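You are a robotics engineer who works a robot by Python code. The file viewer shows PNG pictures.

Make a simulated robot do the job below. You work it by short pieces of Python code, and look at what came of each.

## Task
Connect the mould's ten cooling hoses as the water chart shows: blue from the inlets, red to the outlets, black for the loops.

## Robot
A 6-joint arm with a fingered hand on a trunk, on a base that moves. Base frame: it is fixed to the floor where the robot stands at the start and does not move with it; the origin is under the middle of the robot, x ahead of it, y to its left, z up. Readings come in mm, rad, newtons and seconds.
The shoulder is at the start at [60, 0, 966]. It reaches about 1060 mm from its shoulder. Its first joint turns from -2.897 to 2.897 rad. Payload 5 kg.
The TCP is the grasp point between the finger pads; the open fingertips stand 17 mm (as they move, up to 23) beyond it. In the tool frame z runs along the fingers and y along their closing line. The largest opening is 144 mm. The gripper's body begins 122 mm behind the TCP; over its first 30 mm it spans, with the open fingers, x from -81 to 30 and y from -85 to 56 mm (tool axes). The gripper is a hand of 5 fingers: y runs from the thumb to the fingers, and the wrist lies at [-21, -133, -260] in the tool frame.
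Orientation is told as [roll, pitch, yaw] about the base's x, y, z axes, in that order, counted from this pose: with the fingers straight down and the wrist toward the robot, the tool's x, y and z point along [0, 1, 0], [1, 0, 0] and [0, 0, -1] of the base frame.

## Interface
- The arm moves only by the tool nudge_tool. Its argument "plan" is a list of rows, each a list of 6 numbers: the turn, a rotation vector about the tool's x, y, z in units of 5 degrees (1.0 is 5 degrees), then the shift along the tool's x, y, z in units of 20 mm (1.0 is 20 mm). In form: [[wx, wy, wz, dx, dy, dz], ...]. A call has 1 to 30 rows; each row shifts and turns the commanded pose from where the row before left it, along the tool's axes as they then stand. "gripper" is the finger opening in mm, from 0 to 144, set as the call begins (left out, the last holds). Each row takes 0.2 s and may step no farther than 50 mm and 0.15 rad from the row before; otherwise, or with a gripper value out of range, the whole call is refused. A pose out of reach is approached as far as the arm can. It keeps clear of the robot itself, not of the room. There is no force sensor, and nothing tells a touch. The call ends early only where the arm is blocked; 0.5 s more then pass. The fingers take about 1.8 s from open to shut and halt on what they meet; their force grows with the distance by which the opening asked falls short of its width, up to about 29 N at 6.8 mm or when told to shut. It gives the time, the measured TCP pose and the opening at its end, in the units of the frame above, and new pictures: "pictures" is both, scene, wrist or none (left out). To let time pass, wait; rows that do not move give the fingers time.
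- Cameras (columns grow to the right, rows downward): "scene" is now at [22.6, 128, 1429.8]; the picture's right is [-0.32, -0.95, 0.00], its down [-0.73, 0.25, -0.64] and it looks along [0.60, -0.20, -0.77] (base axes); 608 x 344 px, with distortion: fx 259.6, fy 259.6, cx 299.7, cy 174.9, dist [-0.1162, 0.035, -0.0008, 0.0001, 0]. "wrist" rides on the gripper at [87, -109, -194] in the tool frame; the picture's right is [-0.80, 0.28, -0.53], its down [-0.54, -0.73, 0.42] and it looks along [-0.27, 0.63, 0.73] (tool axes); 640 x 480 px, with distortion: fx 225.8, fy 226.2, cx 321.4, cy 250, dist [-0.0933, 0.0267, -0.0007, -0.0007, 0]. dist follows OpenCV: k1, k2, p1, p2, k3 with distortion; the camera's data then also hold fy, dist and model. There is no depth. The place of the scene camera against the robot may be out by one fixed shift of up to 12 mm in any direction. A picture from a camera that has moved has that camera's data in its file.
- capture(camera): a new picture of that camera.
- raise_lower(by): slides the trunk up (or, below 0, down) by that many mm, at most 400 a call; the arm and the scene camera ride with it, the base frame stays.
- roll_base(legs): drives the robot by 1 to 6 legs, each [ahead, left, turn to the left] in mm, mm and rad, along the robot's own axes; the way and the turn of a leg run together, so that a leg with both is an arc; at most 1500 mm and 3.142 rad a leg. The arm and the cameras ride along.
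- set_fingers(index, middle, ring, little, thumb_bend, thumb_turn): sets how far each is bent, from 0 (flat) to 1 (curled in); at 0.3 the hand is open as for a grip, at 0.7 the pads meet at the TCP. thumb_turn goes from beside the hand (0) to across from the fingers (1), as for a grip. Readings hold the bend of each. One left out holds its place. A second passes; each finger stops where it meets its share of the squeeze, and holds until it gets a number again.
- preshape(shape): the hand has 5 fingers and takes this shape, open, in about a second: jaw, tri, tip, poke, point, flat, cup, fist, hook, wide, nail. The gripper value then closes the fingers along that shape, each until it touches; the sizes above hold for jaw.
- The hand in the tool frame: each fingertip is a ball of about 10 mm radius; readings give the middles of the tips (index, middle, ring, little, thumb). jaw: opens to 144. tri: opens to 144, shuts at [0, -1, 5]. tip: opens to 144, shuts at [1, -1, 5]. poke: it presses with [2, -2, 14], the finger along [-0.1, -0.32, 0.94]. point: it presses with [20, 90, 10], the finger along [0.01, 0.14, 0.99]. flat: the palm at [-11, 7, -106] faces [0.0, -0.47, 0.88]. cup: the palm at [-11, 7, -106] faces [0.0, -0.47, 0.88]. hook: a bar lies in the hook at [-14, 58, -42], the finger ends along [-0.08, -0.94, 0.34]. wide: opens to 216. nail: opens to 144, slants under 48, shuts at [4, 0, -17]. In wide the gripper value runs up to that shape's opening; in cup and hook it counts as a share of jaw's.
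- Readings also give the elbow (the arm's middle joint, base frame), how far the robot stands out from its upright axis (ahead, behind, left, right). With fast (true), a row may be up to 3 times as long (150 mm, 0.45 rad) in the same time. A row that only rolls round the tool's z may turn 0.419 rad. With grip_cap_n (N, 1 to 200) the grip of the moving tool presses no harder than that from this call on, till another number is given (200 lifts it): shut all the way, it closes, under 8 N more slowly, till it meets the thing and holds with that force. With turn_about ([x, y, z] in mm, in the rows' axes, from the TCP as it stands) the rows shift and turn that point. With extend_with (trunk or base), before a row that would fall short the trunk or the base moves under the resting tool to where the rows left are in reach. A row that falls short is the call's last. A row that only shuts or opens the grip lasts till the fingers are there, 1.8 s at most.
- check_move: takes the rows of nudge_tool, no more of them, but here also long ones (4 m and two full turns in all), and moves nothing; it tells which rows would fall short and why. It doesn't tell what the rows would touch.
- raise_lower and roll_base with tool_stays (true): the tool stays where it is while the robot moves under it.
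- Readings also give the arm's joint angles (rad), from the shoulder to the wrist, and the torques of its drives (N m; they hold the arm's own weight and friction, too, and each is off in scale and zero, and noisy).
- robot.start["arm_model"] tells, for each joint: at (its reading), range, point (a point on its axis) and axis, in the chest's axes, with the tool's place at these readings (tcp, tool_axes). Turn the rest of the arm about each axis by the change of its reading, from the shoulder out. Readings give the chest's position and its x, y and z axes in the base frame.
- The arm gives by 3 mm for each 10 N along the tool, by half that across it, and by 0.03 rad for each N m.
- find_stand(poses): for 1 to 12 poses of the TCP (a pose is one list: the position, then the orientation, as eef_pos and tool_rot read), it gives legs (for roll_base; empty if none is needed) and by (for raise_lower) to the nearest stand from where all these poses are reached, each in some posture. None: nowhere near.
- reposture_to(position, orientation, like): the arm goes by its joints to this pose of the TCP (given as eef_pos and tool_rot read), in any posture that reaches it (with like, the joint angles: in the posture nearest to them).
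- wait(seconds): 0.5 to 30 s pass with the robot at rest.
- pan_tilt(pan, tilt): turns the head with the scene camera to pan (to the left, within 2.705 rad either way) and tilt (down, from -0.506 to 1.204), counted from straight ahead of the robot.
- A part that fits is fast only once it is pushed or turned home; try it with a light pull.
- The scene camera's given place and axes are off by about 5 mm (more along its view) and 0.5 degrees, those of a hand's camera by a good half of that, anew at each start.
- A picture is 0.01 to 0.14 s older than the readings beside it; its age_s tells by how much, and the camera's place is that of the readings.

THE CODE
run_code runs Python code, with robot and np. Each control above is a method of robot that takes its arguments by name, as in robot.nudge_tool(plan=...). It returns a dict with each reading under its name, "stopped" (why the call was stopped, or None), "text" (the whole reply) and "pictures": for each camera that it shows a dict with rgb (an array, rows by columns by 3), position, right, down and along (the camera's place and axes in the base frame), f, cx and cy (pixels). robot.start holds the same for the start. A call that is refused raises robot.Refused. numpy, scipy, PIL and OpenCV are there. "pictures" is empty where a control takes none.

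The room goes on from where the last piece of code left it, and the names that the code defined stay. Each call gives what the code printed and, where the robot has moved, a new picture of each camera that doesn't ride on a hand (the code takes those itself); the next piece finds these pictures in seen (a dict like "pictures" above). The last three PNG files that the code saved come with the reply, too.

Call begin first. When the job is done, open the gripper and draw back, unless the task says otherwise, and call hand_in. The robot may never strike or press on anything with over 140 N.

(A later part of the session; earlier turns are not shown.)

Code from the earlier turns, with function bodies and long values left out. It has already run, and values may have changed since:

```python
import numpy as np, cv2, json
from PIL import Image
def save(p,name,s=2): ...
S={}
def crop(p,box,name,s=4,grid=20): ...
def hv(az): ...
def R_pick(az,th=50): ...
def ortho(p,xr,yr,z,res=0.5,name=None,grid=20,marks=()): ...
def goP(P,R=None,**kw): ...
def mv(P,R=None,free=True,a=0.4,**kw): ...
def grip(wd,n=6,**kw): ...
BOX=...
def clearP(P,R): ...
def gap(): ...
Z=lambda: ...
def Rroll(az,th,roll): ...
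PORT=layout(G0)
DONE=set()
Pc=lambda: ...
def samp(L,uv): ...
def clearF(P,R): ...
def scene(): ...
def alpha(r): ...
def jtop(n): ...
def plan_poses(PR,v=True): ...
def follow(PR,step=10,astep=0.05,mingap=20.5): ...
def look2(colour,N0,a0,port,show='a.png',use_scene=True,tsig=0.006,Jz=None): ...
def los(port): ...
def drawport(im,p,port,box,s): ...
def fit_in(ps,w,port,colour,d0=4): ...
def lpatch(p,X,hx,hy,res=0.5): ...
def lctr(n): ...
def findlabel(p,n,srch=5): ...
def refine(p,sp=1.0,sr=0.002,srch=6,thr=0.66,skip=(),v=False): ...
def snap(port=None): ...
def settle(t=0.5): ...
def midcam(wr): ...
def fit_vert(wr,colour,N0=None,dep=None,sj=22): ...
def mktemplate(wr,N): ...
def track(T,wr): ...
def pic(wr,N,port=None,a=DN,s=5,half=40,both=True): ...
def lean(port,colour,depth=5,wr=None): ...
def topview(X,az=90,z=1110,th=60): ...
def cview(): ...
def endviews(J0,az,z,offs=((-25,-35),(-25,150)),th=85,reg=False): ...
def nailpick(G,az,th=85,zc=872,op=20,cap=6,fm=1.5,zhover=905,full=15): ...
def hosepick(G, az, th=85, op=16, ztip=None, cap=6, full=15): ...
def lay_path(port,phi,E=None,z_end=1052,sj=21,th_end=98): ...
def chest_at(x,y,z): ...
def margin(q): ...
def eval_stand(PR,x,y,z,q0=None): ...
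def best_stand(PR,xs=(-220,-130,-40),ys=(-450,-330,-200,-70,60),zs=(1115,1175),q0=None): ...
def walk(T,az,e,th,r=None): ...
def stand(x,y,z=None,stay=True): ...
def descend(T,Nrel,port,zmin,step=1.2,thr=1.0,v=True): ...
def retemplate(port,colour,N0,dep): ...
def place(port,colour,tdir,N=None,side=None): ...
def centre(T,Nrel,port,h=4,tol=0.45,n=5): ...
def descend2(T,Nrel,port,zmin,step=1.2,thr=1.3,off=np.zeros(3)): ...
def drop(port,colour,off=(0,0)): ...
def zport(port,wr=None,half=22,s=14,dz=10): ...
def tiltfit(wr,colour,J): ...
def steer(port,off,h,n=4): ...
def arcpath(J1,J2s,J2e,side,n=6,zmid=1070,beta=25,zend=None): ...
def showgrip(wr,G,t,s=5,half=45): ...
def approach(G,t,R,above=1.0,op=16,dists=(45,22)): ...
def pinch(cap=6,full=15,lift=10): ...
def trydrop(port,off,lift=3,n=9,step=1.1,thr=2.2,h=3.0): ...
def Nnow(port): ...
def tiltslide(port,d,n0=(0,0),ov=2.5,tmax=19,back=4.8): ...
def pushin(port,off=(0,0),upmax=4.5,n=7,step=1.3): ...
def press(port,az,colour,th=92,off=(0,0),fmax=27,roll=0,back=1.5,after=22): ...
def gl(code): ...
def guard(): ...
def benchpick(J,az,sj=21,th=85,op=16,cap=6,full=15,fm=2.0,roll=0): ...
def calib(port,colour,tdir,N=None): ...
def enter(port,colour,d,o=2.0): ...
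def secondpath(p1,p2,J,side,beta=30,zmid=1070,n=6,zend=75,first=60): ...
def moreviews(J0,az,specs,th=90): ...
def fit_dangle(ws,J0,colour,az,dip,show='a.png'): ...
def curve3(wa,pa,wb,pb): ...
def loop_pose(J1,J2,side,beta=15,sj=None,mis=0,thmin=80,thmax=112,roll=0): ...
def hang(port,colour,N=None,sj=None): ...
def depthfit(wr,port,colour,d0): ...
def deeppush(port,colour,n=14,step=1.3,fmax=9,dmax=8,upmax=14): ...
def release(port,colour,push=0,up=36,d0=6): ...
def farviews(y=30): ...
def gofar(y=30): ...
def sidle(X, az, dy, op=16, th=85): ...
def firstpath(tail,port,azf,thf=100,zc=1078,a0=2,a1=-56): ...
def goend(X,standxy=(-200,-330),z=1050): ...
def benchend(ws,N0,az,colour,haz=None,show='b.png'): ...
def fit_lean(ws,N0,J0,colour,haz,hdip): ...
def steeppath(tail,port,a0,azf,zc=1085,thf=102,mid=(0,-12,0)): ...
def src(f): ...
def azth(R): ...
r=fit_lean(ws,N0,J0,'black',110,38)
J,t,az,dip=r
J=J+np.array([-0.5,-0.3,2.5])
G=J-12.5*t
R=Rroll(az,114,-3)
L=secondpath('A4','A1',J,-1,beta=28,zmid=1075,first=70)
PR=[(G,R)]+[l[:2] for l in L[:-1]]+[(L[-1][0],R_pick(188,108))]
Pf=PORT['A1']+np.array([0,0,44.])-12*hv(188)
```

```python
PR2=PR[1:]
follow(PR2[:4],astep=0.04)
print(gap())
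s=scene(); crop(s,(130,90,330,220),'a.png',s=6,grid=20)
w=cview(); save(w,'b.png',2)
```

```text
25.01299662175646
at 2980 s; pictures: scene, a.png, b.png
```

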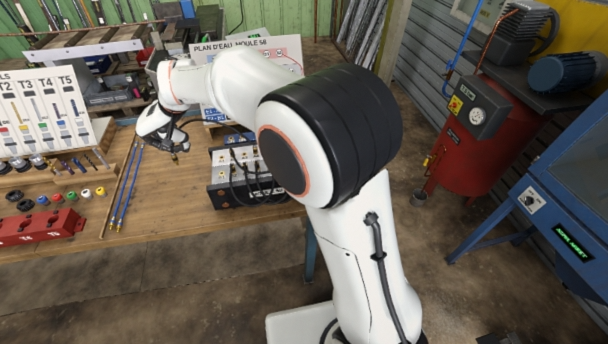

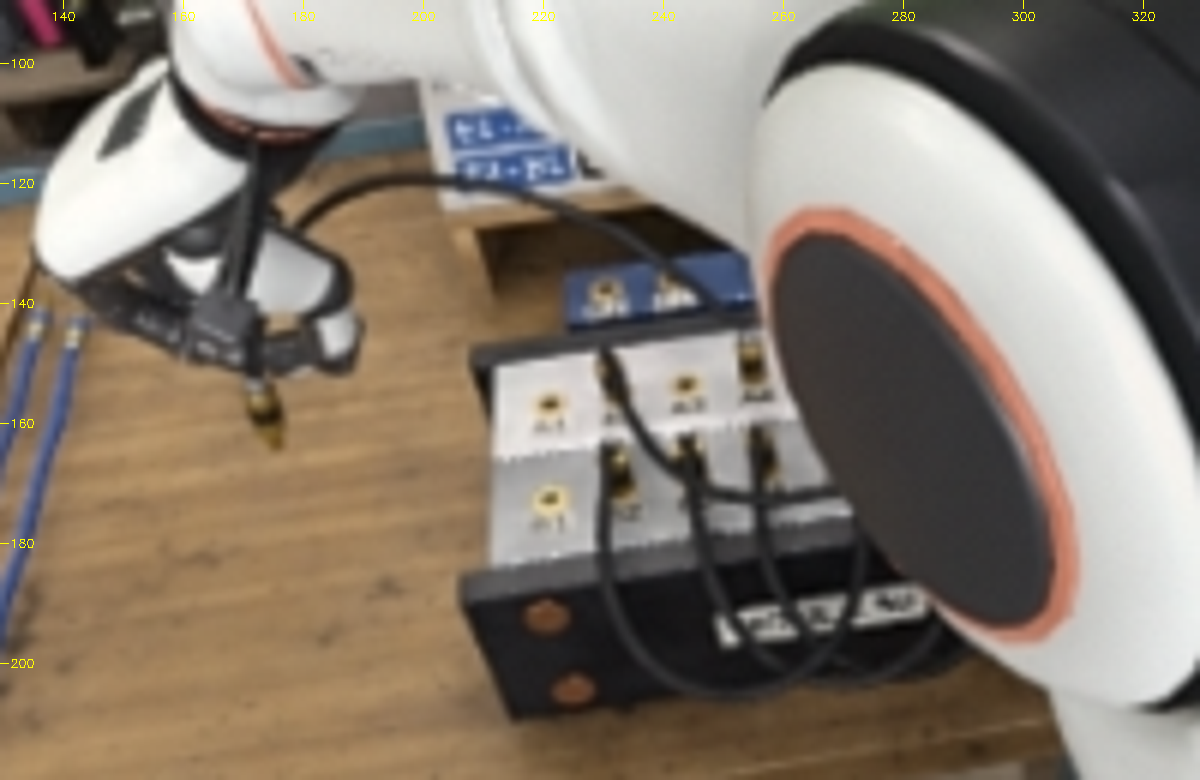

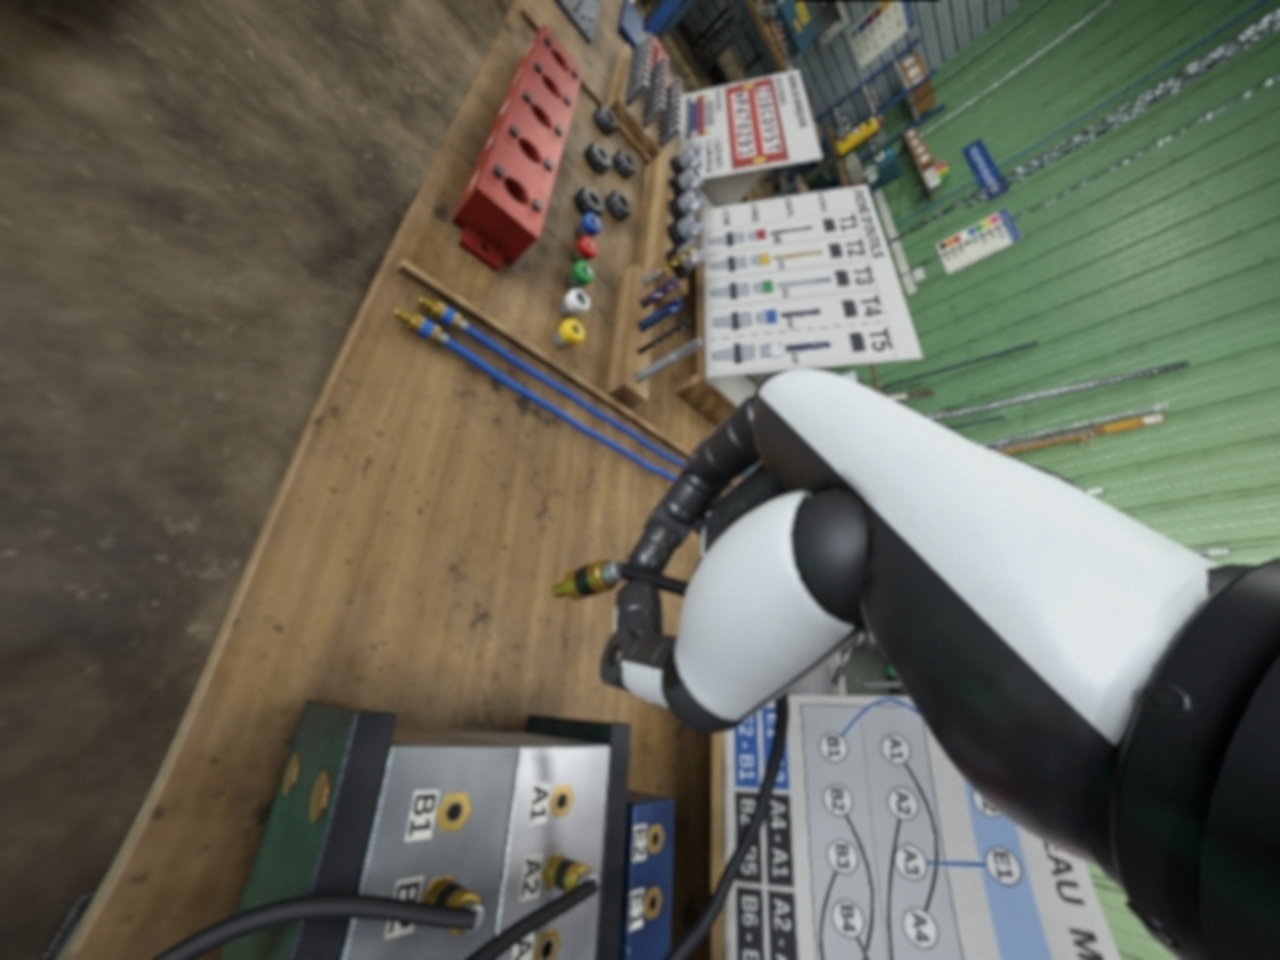

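```python
follow(PR2[4:],astep=0.04)
settle(3)
s=scene(); crop(s,(150,90,350,220),'a.png',s=6,grid=20)
N=hang('A1','black')
```

```text
marks 10 nose [-0.09 -2.68 27.77] e 0.13 swivel-tips [-10.91  -1.52  -5.7 ] tilt [ 0.03 -0.3   0.  ] cam [-104.43 -127.11  225.19] gap 25.0
at 2994 s; pictures: scene, a.png, b.png
```

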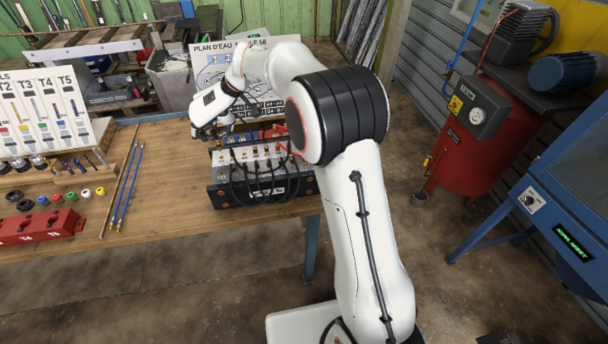

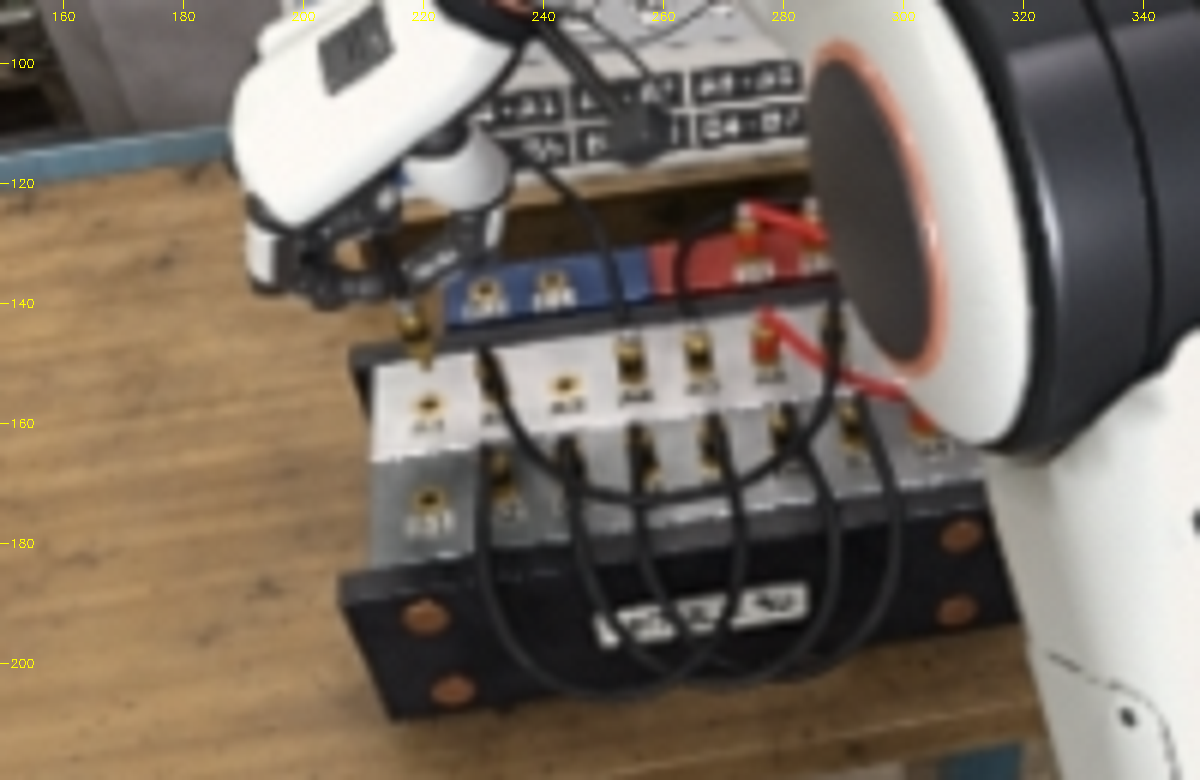

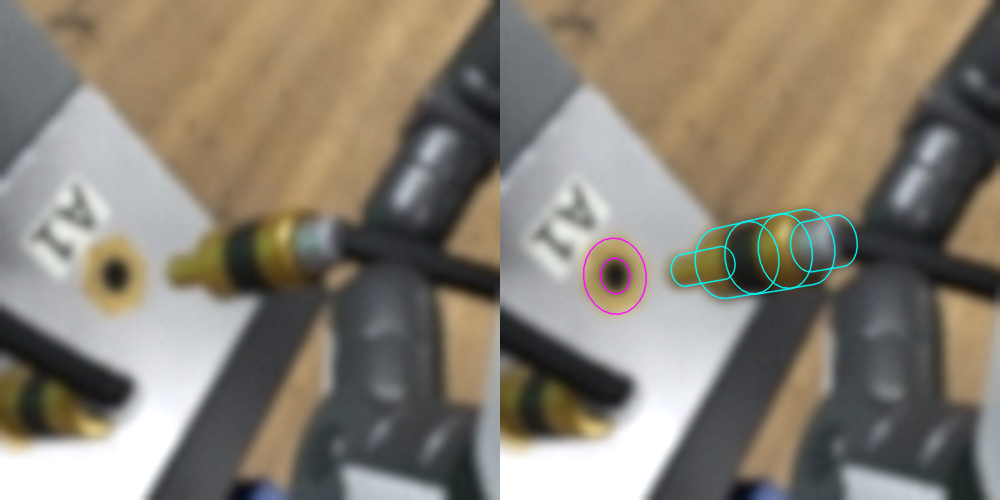

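```python
calib('A1','black',(3,12),N)
dep=enter('A1','black',(0.63,0.77),o=1.6)
print(dep)
```

```text
marks 9 at [ 2.39 10.8  10.37] e 0.14 swivel-tips [-11.14  -1.55  -4.39] gap 25.0
   8.7:-0.2/-0.4 7.2:0.1/0.1 5.7:-0.3/-0.0 4.1:-0.2/-0.0 4.0:0.0/-0.1 2.4:0.2/-0.3 0.7:-0.0/-0.3 -0.3:0.1/-0.1 -0.9:0.6/-0.3 -1.1:1.0/-0.2 -2.0:1.7/-0.2
touch at -0.4
steer [ 1.55 11.27  3.05] 0
steer [1.59 0.6  2.47] 3
   1.8:-0.7/0.6 0.3:-0.6/0.7 -0.6:-0.5/0.2 -2.2:-0.5/0.2 -3.0:-0.7/0.3 -3.5:-0.4/0.5 -4.1:0.1/0.5 -5.2:0.5/0.3 -6.0:0.8/0.4 -6.4:0.7/0.2 -6.9:1.0/0.2
A1 first depth 5.4 xy [2.01 1.54]
5.378681950307844
at 3027 s; pictures: scene, b.png
```

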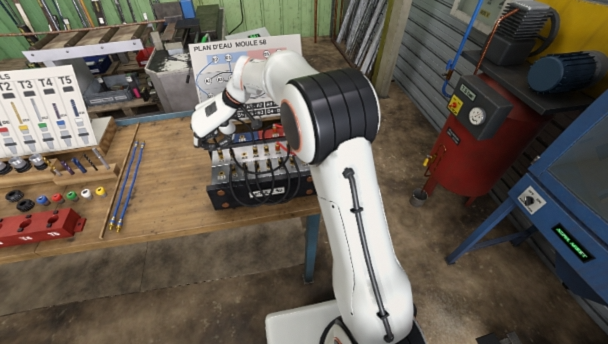

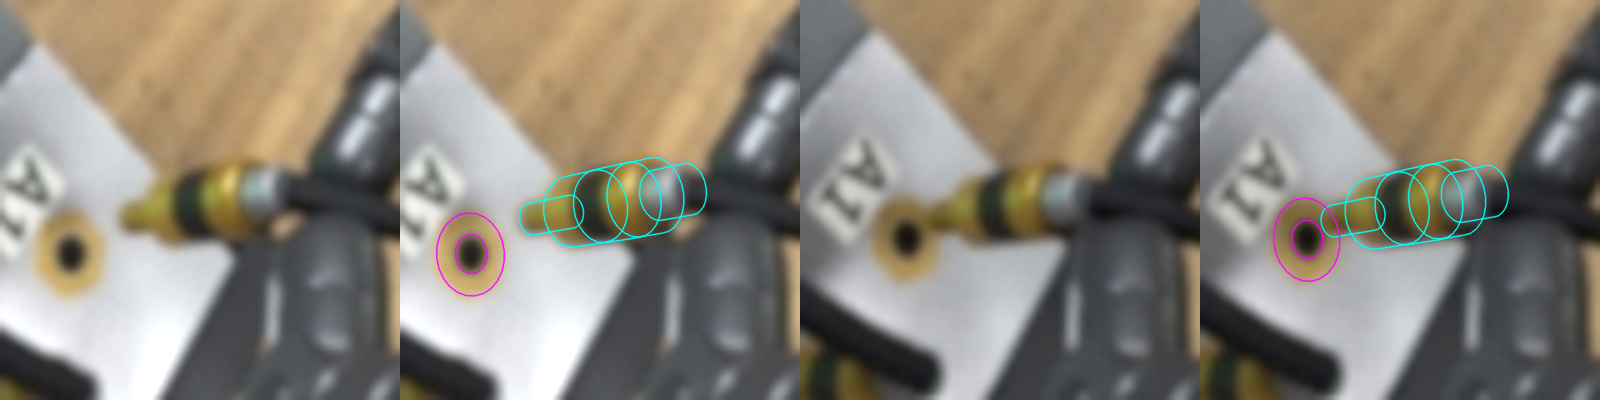

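```python
r=deeppush('A1','black',n=14,fmax=9,dmax=8.5)
print(r)
```

```text
N [ 1.84  0.82 -7.68] depth 5.8 ac 0.9 e 0.15 tips [12.59  1.6  44.14] F [-0.3 -0.2  0.1] gap 24.0
N [ 0.42  1.07 -8.71] depth 6.7 ac -0.8 e 0.17 tips [11.17  1.94 43.2 ] F [-0.4 -0.   0.3] gap 24.0
N [ -0.03   0.24 -10.09] depth 7.8 ac -0.9 e 0.16 tips [ 9.83  0.91 41.74] F [-0.8 -0.2  0.9] gap 24.0
N [ -0.26   0.29 -10.71] depth 8.0 ac -1.0 e 0.16 tips [ 9.62  0.99 41.17] F [-0.5 -0.5  2. ] gap 24.0
N [  0.76   0.39 -12.79] depth 9.6 ac -0.6 e 0.17 tips [10.43  1.02 38.86] F [-0.5 -0.   0.4] gap 24.0
9.636117454420896
at 3031 s; pictures: scene, a.png
```

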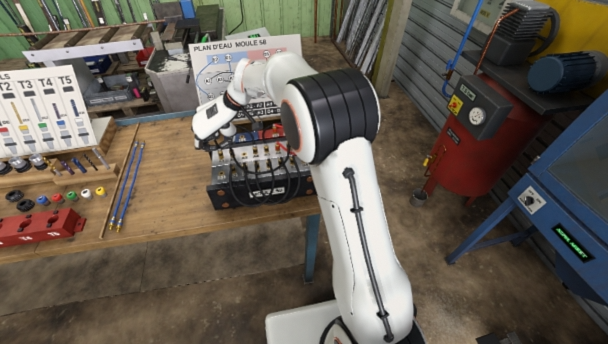

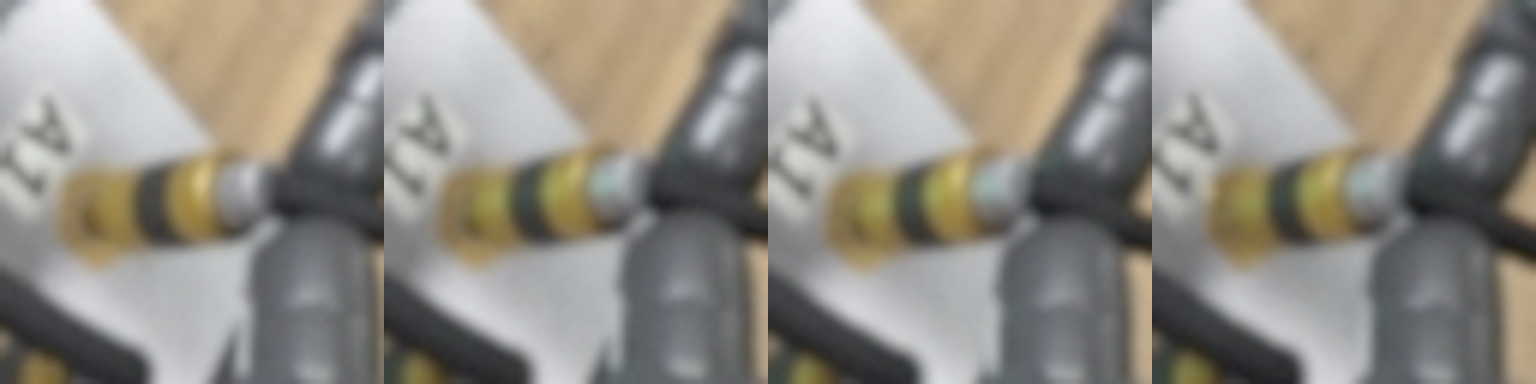

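```python
top=release('A1','black',push=1.0,d0=9.5)
print(top)
```

```text
depth/ac/e [ 7.7  -3.32  0.16]
lean: top at [-0.27  3.92 38.3 ] e 0.15
[-0.27  3.92]
at 3041 s; pictures: scene, a.png
```

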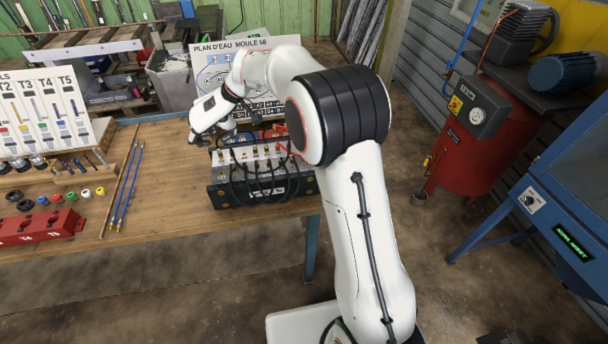

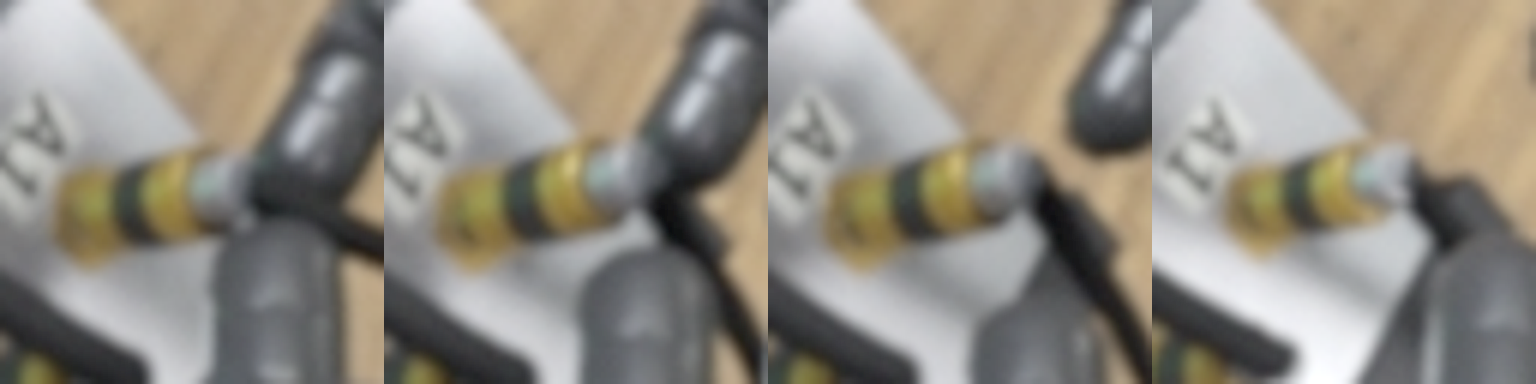

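```python
r=press('A1',203,'black',off=top*0.7,fmax=30)
print(r)
```

```text
A1 press 57.3/-0 56.1/0 53.3/-0 53.4/2 54.1/5 52.2/6 50.9/6 51.0/9 49.8/11 49.3/13 49.7/17 45.7/14 45.9/16 45.8/19 45.1/22 44.9/26 44.5/27 44.3/31 F [ 0.6   1.74 30.84] xy [-1.12  2.15] gap 15.6
A1 depth 14.3 e 0.12
14.29570910903009
at 3062 s; pictures: scene, a.png
```

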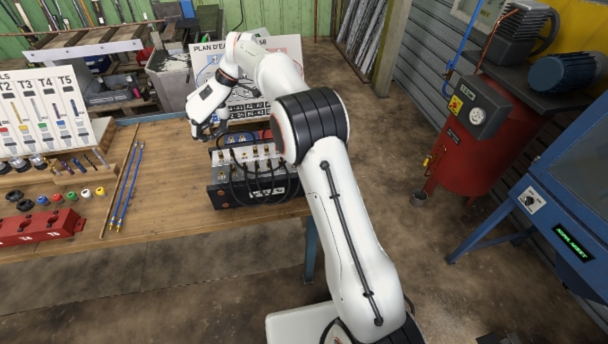

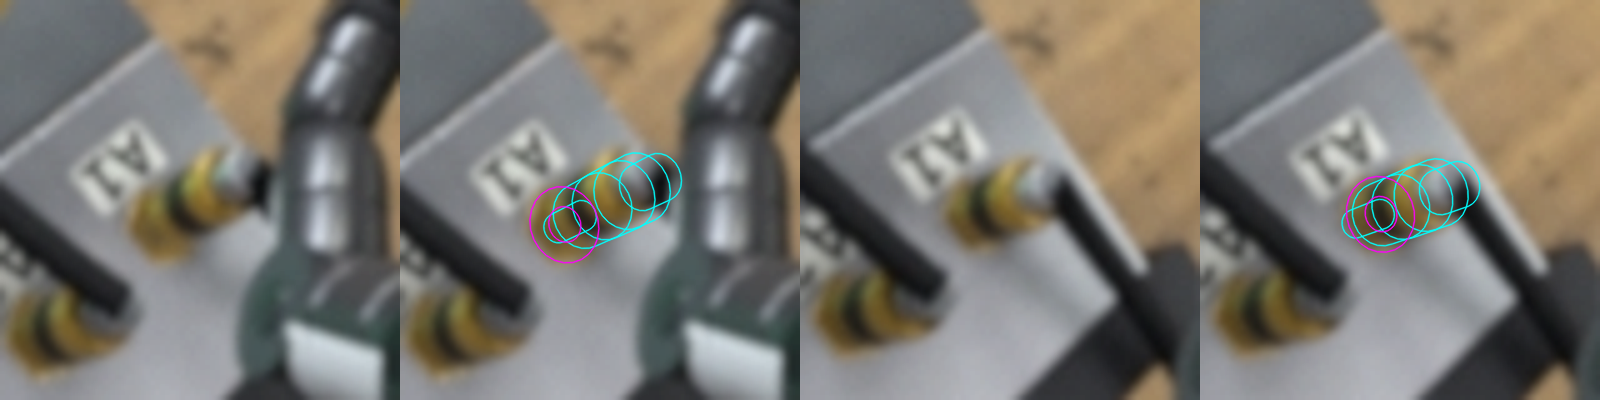

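```python
DONE.add('A1')
mv(Pc()+[0,10,70],R_pick(195,92))
PRb=[(np.array([470,-170,1120.]),R_pick(160,92)),(np.array([480,-170,1130.]),R_pick(115,90)),(np.array([500,-180,1135.]),R_pick(70,88)),(np.array([520,-200,1140.]),R_pick(30,85))]
plan_poses(PRb)
for P,R_ in PRb: mv(P,R_,astep=0.1)
mv(np.array([470,-330,1120.]),R_pick(10,85),astep=0.1)
w=cview(); save(w,'a.png',2)
```

```text
[ 470. -170. 1120.] [-0.25  0.47  1.3   0.27  1.21 -1.54] 0.000 0.14 (165.9, 'mould', 'thumb') (np.float64(136.0), 'mould')
[ 480. -170. 1130.] [-0.37  0.32  1.5  -0.14  0.79 -0.31] 0.000 0.18 (176.0, 'mould', 'thumb') (np.float64(146.0), 'mould')
[ 500. -180. 1135.] [-0.51  0.4   1.37 -0.87  1.13  0.79] 0.000 0.18 (181.0, 'mould', 'thumb') (np.float64(151.0), 'mould')
[ 520. -200. 1140.] [-0.55  0.65  0.99 -1.2   1.76  1.14] 0.000 0.09 (186.0, 'mould', 'thumb') (np.float64(156.1), 'plateB')
23 None
at 3073 s; pictures: scene, a.png
```

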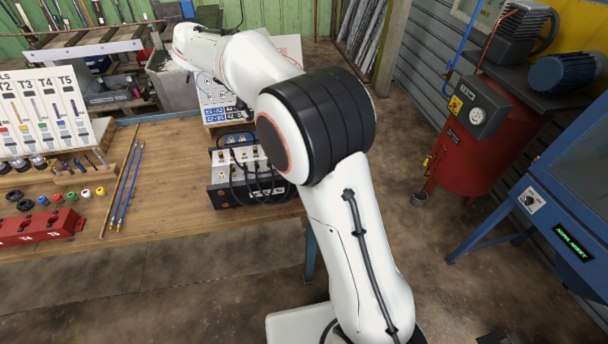

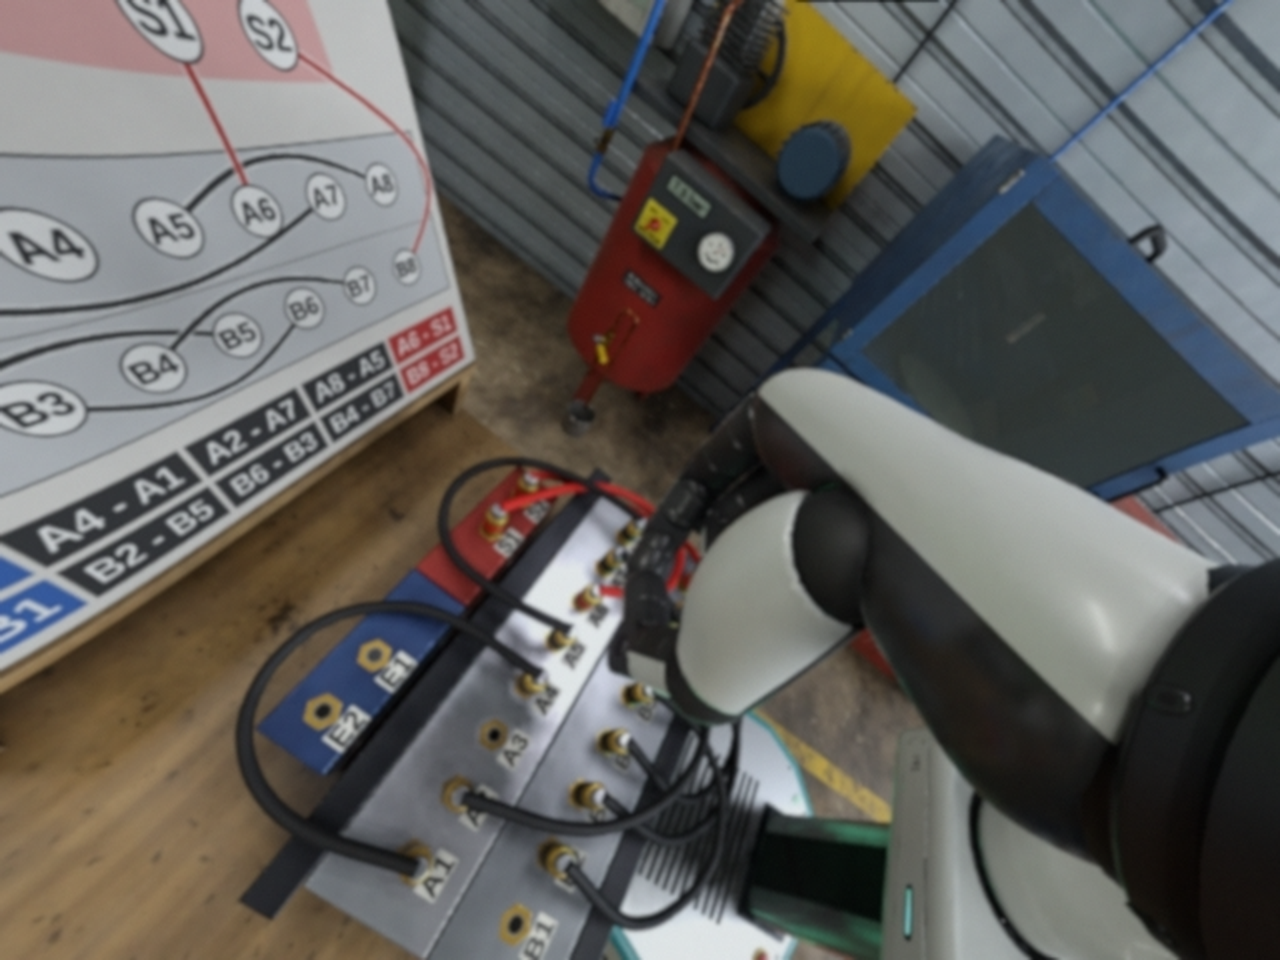

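```python
print(BOX)
print(src(clearP)); print(src(clearF)); print(src(stand))
for y in (174,204):
  for x in (688,660,600,520,460,420):
    out=[]
    for a,roll in ((0,0),(0,-10),(0,10),(-20,0),(-20,-10),(20,0)):
        R=Rroll(a,85,roll); P=np.array([x,y,872.]); out.append((a,roll,clearP(P,R)[0]))
    print(x,y,out)
```

```text
{'bench': ([290, -545, 800], [870, 1500, 862]), 'rim': ([855, -545, 800], [880, 1500, 890]), 'mould': ([340, -480, 860], [528, -151, 973]), 'manifold': ([535, -442, 860], [588, -188, 973]), 'drills': ([560, 260, 860], [610, 520, 997]), 'drillblock': ([555, 240, 860], [615, 520, 895]), 'collets': ([450, 250, 860], [500, 560, 900]), 'red': ([300, 280, 860], [400, 800, 930]), 'wstand': ([692, -525, 860], [870, -106, 948]), 'tstand': ([735, 335, 860], [870, 900, 920]), 'plateF': ([339, -497, 860], [358, -135, 973]), 'plateB': ([509, -497, 860], [529, -135, 973])}

 np array + NULL|self P float call2 R PC @ - =>p path_q + NULL p, R call2 unpack_sequence2 =>Q, E clear + NULL p, R Q -1 binary_subscr call3 Q -1 binary_subscr JI binary_subscr round + NULL E -1 binary_subscr 3 call2 build_tuple3 return_value

 np array + NULL|self P float call2 R PC @ - =>p, p np array + NULL|self FS get_iter f swap2 build_list0 swap2 get_iter for_iterto L2 =>f, f 0 binary_subscr list_append2 jump_backwardto L1 end_for swap2 =>f call1 R T @ + =>X np array + NULL|self FS get_iter f swap2 build_list0 swap2 get_iter for_iterto L4 =>f, f 1 binary_subscr list_append2 jump_backwardto L3 end_for swap2 =>f call1 =>r 
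 BOX items + NULL|self call0 get_iter k b swap3 build_map0 swap2 get_iter for_iterto L6 unpack_sequence2 =>k, b k dbox + NULL X build_list1 b list_extend1 call_intrinsic_1INTRINSIC_LIST_TO_TUPLE call_function_ex0 r - min + NULL|self call0 map_add2 jump_backwardto L5 end_for =>D =>k =>b min + NULL D, D get ('key',) call_kw2 =>k round + NULL D, k binary_subscr 1 call2 k build_tuple2 return_value 
 swap2 
 swap2 =>f reraise0 
 swap2 
 swap2 =>f reraise0 
 swap2 
 swap3 =>b =>k reraise0

 z pop_jump_if_noneto L1 abs + NULL z S 'r' binary_subscr 'chest position' binary_subscr 2 binary_subscr - call1 8 compare_opbool(>) pop_jump_if_falseto L1 
 upd + NULL robot raise_lower + NULL|self float + NULL z S 'r' binary_subscr 'chest position' binary_subscr 2 binary_subscr - call1 stay ('by', 'tool_stays') call_kw2 call1 
 S 'r' binary_subscr 'robot x, y, heading' binary_subscr unpack_sequence3 =>bx, by =>h np array + NULL|self x, bx - y, by - build_list2 call1 =>d np cos + NULL|self h call1 np sin + NULL|self h call1 =>s_, c 
 np linalg norm + NULL|self d call1 10 compare_opbool(>) pop_jump_if_falseto L2 upd + NULL robot roll_base + NULL|self float + NULL c, d 0 binary_subscr * s_, d 1 binary_subscr * + call1 float + NULL s_ unary_negative d 0 binary_subscr * c, d 1 binary_subscr * + call1 float + NULL h unary_negative call1 build_list3 build_list1 stay ('legs', 'tool_stays') call_kw2 call1 =>r 
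 sync + NULL call0 print + NULL 'stand' S 'r' binary_subscr 'robot x, y, heading' binary_subscr S 'r' binary_subscr 'chest position' binary_subscr qnow + NULL call0 JI binary_subscr call4 return_constNone
688 174 [(0, 0, (12.3, 'drills', 'wrist')), (0, -10, (-4.6, 'drills', 'palmL')), (0, 10, (23.1, 'bench', 'idx')), (-20, 0, (18.4, 'drills', 'palmL')), (-20, -10, (15.0, 'drills', 'palmL')), (20, 0, (6.9, 'drills', 'wrist'))]
660 174 [(0, 0, (-1.9, 'drills', 'wrist')), (0, -10, (-17.3, 'drills', 'wrist')), (0, 10, (21.0, 'drills', 'wrist')), (-20, 0, (-0.6, 'drills', 'palmL')), (-20, -10, (-7.0, 'drills', 'palmL')), (20, 0, (4.4, 'drills', 'wrist'))]
600 174 [(0, 0, (-3.4, 'drills', 'wrist')), (0, -10, (-20.4, 'drills', 'wrist')), (0, 10, (9.1, 'drillblock', 'thumb')), (-20, 0, (-4.7, 'drills', 'wrist')), (-20, -10, (-22.4, 'drills', 'palmL')), (20, 0, (-1.3, 'drillblock', 'thumb'))]
520 174 [(0, 0, (4.5, 'collets', 'thumb')), (0, -10, (-2.4, 'collets', 'thumb')), (0, 10, (14.9, 'collets', 'thumb')), (-20, 0, (3.7, 'drillblock', 'thumb')), (-20, -10, (-7.3, 'drillblock', 'thumb')), (20, 0, (1.7, 'collets', 'thumb'))]
460 174 [(0, 0, (-1.7, 'collets', 'thumb')), (0, -10, (-13.3, 'collets', 'thumb')), (0, 10, (11.0, 'collets', 'thumb')), (-20, 0, (0.4, 'collets', 'thumb')), (-20, -10, (-9.9, 'collets', 'thumb')), (20, 0, (4.5, 'collets', 'thumb'))]
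420 174 [(0, 0, (15.2, 'collets', 'thumb')), (0, -10, (9.1, 'collets', 'thumb')), (0, 10, (23.1, 'bench', 'idx')), (-20, 0, (3.1, 'collets', 'thumb')), (-20, -10, (-16.9, 'bench', 'forearm')), (20, 0, (26.9, 'red', 'thumb'))]
688 204 [(0, 0, (-2.5, 'drills', 'palmL')), (0, -10, (-7.8, 'drills', 'palmL')), (0, 10, (15.6, 'drills', 'palmL')), (-20, 0, (3.3, 'drills', 'palmL')), (-20, -10, (-1.6, 'tchart', 'cam')), (20, 0, (-1.8, 'drills', 'wrist'))]
660 204 [(0, 0, (-10.4, 'drills', 'palmL')), (0, -10, (-22.4, 'drills', 'palmL')), (0, 10, (7.9, 'drills', 'wrist')), (-20, 0, (-15.0, 'drills', 'palmL')), (-20, -10, (-19.7, 'drills', 'palmL')), (20, 0, (-4.8, 'drills', 'wrist'))]
600 204 [(0, 0, (-24.0, 'drills', 'thumb')), (0, -10, (-24.0, 'drills', 'thumb')), (0, 10, (-19.1, 'drills', 'thumb')), (-20, 0, (-18.0, 'drills', 'thumb')), (-20, -10, (-26.3, 'drills', 'palmL')), (20, 0, (-24.0, 'drills', 'thumb'))]
520 204 [(0, 0, (-0.8, 'collets', 'thumb')), (0, -10, (-4.9, 'collets', 'thumb')), (0, 10, (5.9, 'collets', 'thumb')), (-20, 0, (-2.2, 'drills', 'thumb')), (-20, -10, (-7.7, 'drillblock', 'thumb')), (20, 0, (-9.0, 'collets', 'thumb'))]
460 204 [(0, 0, (-9.0, 'collets', 'thumb')), (0, -10, (-20.0, 'collets', 'thumb')), (0, 10, (0.6, 'collets', 'thumb')), (-20, 0, (-9.0, 'collets', 'thumb')), (-20, -10, (-20.0, 'collets', 'thumb')), (20, 0, (-4.5, 'collets', 'thumb'))]
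420 204 [(0, 0, (0.2, 'red', 'thumb')), (0, -10, (-4.7, 'red', 'thumb')), (0, 10, (6.1, 'red', 'thumb')), (-20, 0, (-5.0, 'collets', 'thumb')), (-20, -10, (-28.4, 'bench', 'forearm')), (20, 0, (-3.1, 'red', 'thumb'))]
at 3073 s; pictures: none, as the robot has not moved
```

```python
mv(np.array([520,-220,1140.]),R_pick(30,85),astep=0.1)
stand(-120,-170,1112)
mv(np.array([590,-20,1100.]),R_pick(10,85),astep=0.1)
stand(-40,-30,1112)
grip(16,n=5,grip_cap_n=15)
ws=[]
for P,R_ in ((np.array([650,110,1000.]),R_pick(0,85)),(np.array([660,130,1010.]),R_pick(25,80))):
    print(clearP(P,R_)); assert clearP(P,R_)[0][0]>30
    mv(P,R_,astep=0.1); ws.append(cview())
Image.fromarray(np.hstack([ortho(w,(620,800),(90,290),868,0.3) for w in ws])).save('a.png')
save(ws[1],'b.png',2)
```

```text
stand [-121.2, -168.5, 0.005] [-119.8, -168.0, 1110.8] [-0.09  0.09  1.77 -0.98  1.18  1.12]
stand [-42.2, -25.6, 0.001] [-38.1, -28.9, 1111.2] [-0.26  0.23  1.7  -1.13  1.51  1.48]
((84.3, 'drills', 'thumb'), array([-0.44,  0.67,  1.3 , -1.15,  1.72,  1.68]), np.float64(0.0))
((74.2, 'drills', 'thumb'), array([-0.45,  0.48,  1.58, -1.11,  1.24,  1.68]), np.float64(0.0))
at 3093 s; pictures: scene, a.png, b.png
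```

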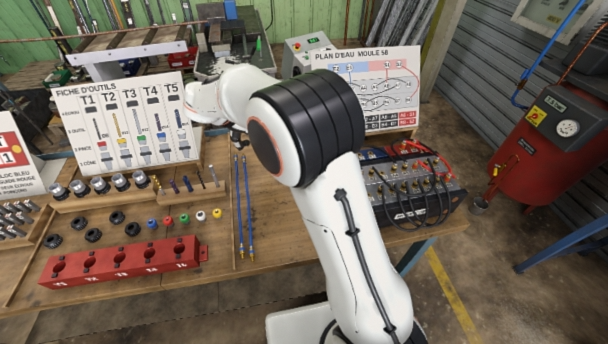

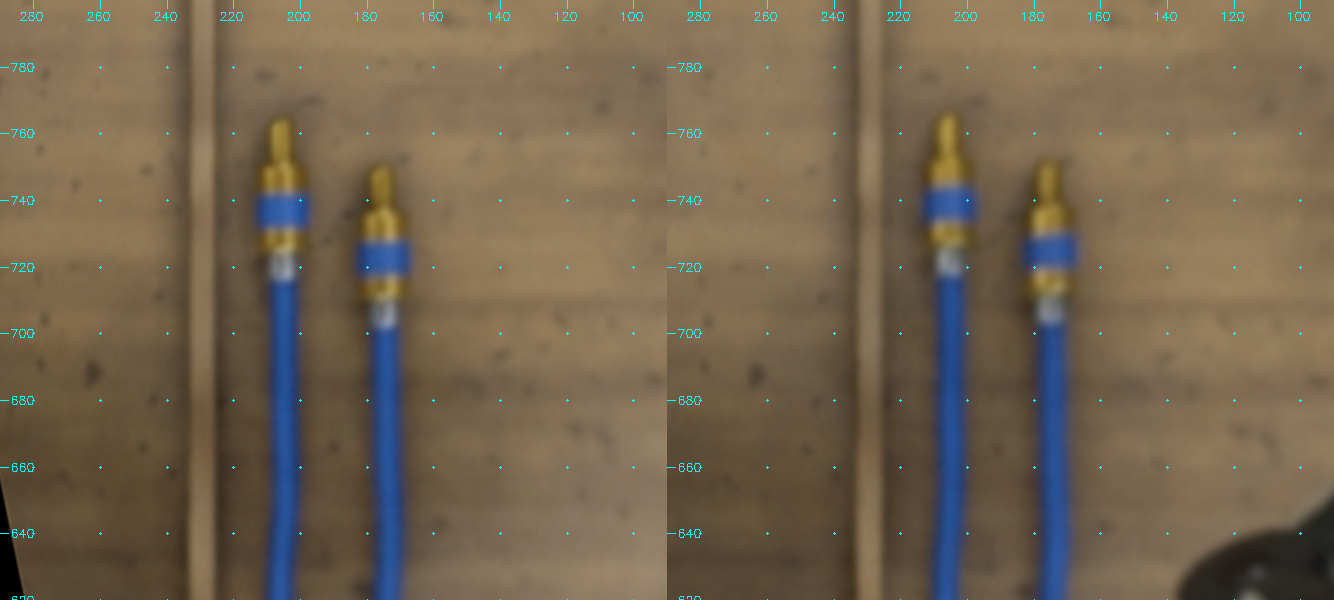

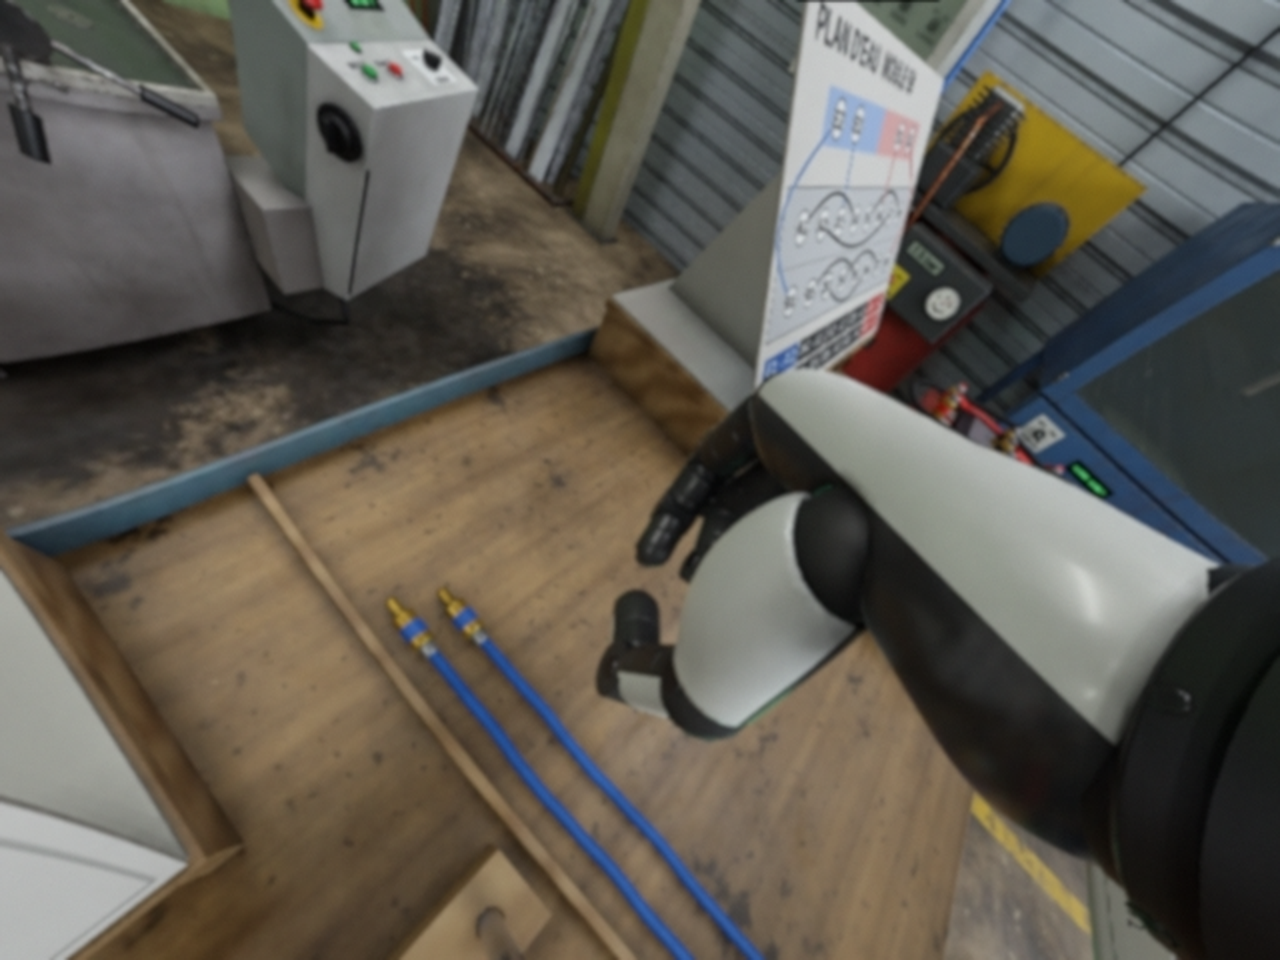

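```python
for (x,y) in ((688,174.5),(702,205),(738,205.3)):
    res=[]
    for a in (-15,-8,0,8):
        for th in (80,88,95):
            for roll in (0,4,8):
                R=Rroll(a,th,roll); P=np.array([x,y,872.]); c=clearP(P,R)
                res.append((c[0][0],a,th,roll,c[0][1:],round(float(clearF(P,R)[0]),1)))
    for roll in (0,4,8): print(x,y,sorted([r_ for r_ in res if r_[3]==roll],reverse=True)[:3])
```

```text
688 174.5 [(28.7, -8, 95, 0, ('bench', 'thumb'), -1.0), (28.7, -15, 95, 0, ('bench', 'thumb'), -1.0), (23.6, 0, 95, 0, ('tchart', 'cam'), -1.0)]
688 174.5 [(27.6, -15, 88, 4, ('drills', 'palmL'), -2.5), (27.4, -8, 88, 4, ('drills', 'palmL'), -2.5), (27.1, 8, 95, 4, ('bench', 'idx'), -2.6)]
688 174.5 [(24.6, 8, 88, 8, ('bench', 'idx'), -4.1), (24.6, 0, 88, 8, ('bench', 'idx'), -4.1), (24.6, -8, 88, 8, ('bench', 'idx'), -4.1)]
702 205 [(28.7, -15, 95, 0, ('bench', 'thumb'), -1.0), (17.0, -15, 88, 0, ('tchart', 'cam'), -1.0), (13.2, -8, 95, 0, ('tchart', 'cam'), -1.0)]
702 205 [(27.1, -15, 95, 4, ('bench', 'idx'), -2.6), (23.2, -8, 95, 4, ('tchart', 'cam'), -2.6), (22.4, -15, 88, 4, ('drills', 'palmL'), -2.5)]
702 205 [(24.6, 8, 88, 8, ('bench', 'idx'), -4.1), (24.6, 0, 88, 8, ('bench', 'idx'), -4.1), (24.6, -8, 88, 8, ('bench', 'idx'), -4.1)]
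738 205.3 [(24.6, -15, 88, 0, ('tchart', 'stalk'), -1.0), (19.6, -8, 95, 0, ('tchart', 'wrist'), -1.0), (16.3, -8, 88, 0, ('tchart', 'cam'), -1.0)]
738 205.3 [(28.0, -15, 88, 4, ('bench', 'idx'), -2.5), (27.1, -8, 95, 4, ('bench', 'idx'), -2.6), (23.4, 0, 95, 4, ('tchart', 'cam'), -2.6)]
738 205.3 [(25.1, 8, 80, 8, ('bench', 'idx'), -4.0), (25.1, -8, 80, 8, ('bench', 'idx'), -4.0), (25.1, -15, 80, 8, ('bench', 'idx'), -4.0)]
at 3093 s; pictures: none, as the robot has not moved
```

```python
J=np.array([703,174.5,869.5])
R=Rroll(0,93,3); print(clearP(np.array([686,174.5,872.]),R))
P=np.array([686,160,1000.]); print(clearP(P,R)); mv(P,R,astep=0.08)
benchpick(J,0,sj=17,th=93,op=14,full=0,roll=3)
```

```text
((28.2, 'bench', 'idx'), array([-0.46,  1.1 ,  0.85, -1.09,  1.86,  1.53]), np.float64(0.0))
((75.2, 'tchart', 'cam'), array([-0.44,  0.95,  0.79, -1.23,  2.1 ,  1.29]), np.float64(0.0))
876:874.5/1.2N 875:874.3/0.5N 874:874.5/1.4N 873:872.0/0.6N 872:872.4/2.9N
z 872.7 gap 23.1 23.0 -> 23.0
at 3110 s; pictures: scene, a.png
```

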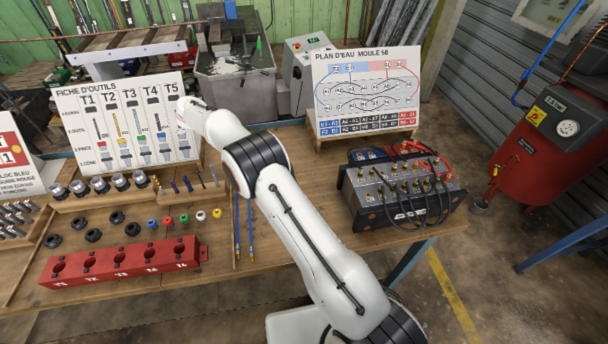

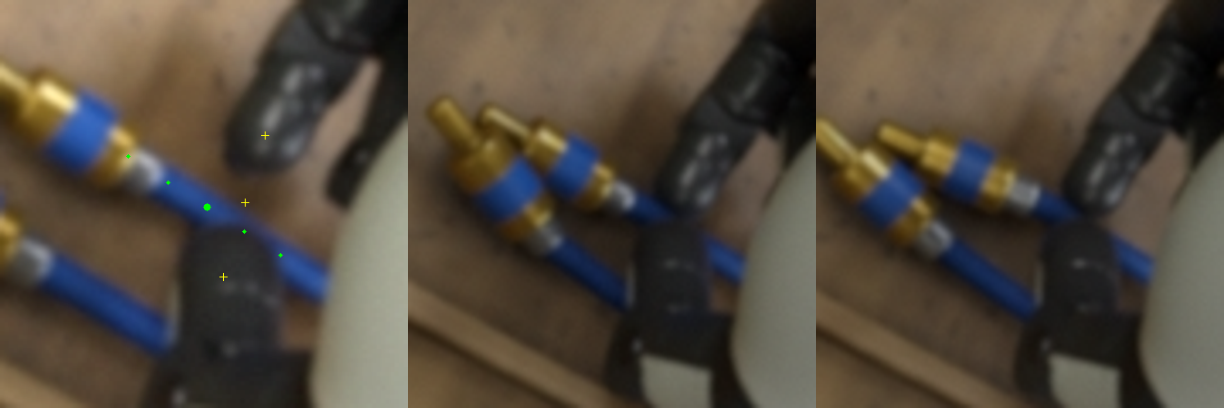

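```python
goP(Pc()+[0,-20,-3],step=4,quiet=True); i0=Z()
goP(Pc()+[8,-125,-1],step=6,quiet=True); print(gap()); i1=Z()
goP(Pc()+[0,0,-5],step=3,quiet=True); grip(16,n=6,grip_cap_n=15)
mv(Pc()+[0,0,45],step=10)
Image.fromarray(np.hstack([i0,i1])).save('b.png')
ws=farviews(30)
s=scene(); crop(s,(210,130,330,280),'c.png',s=6,grid=10)
```

```text
23.038663155660743
at 3125 s; pictures: scene, b.png, a.png, c.png
```

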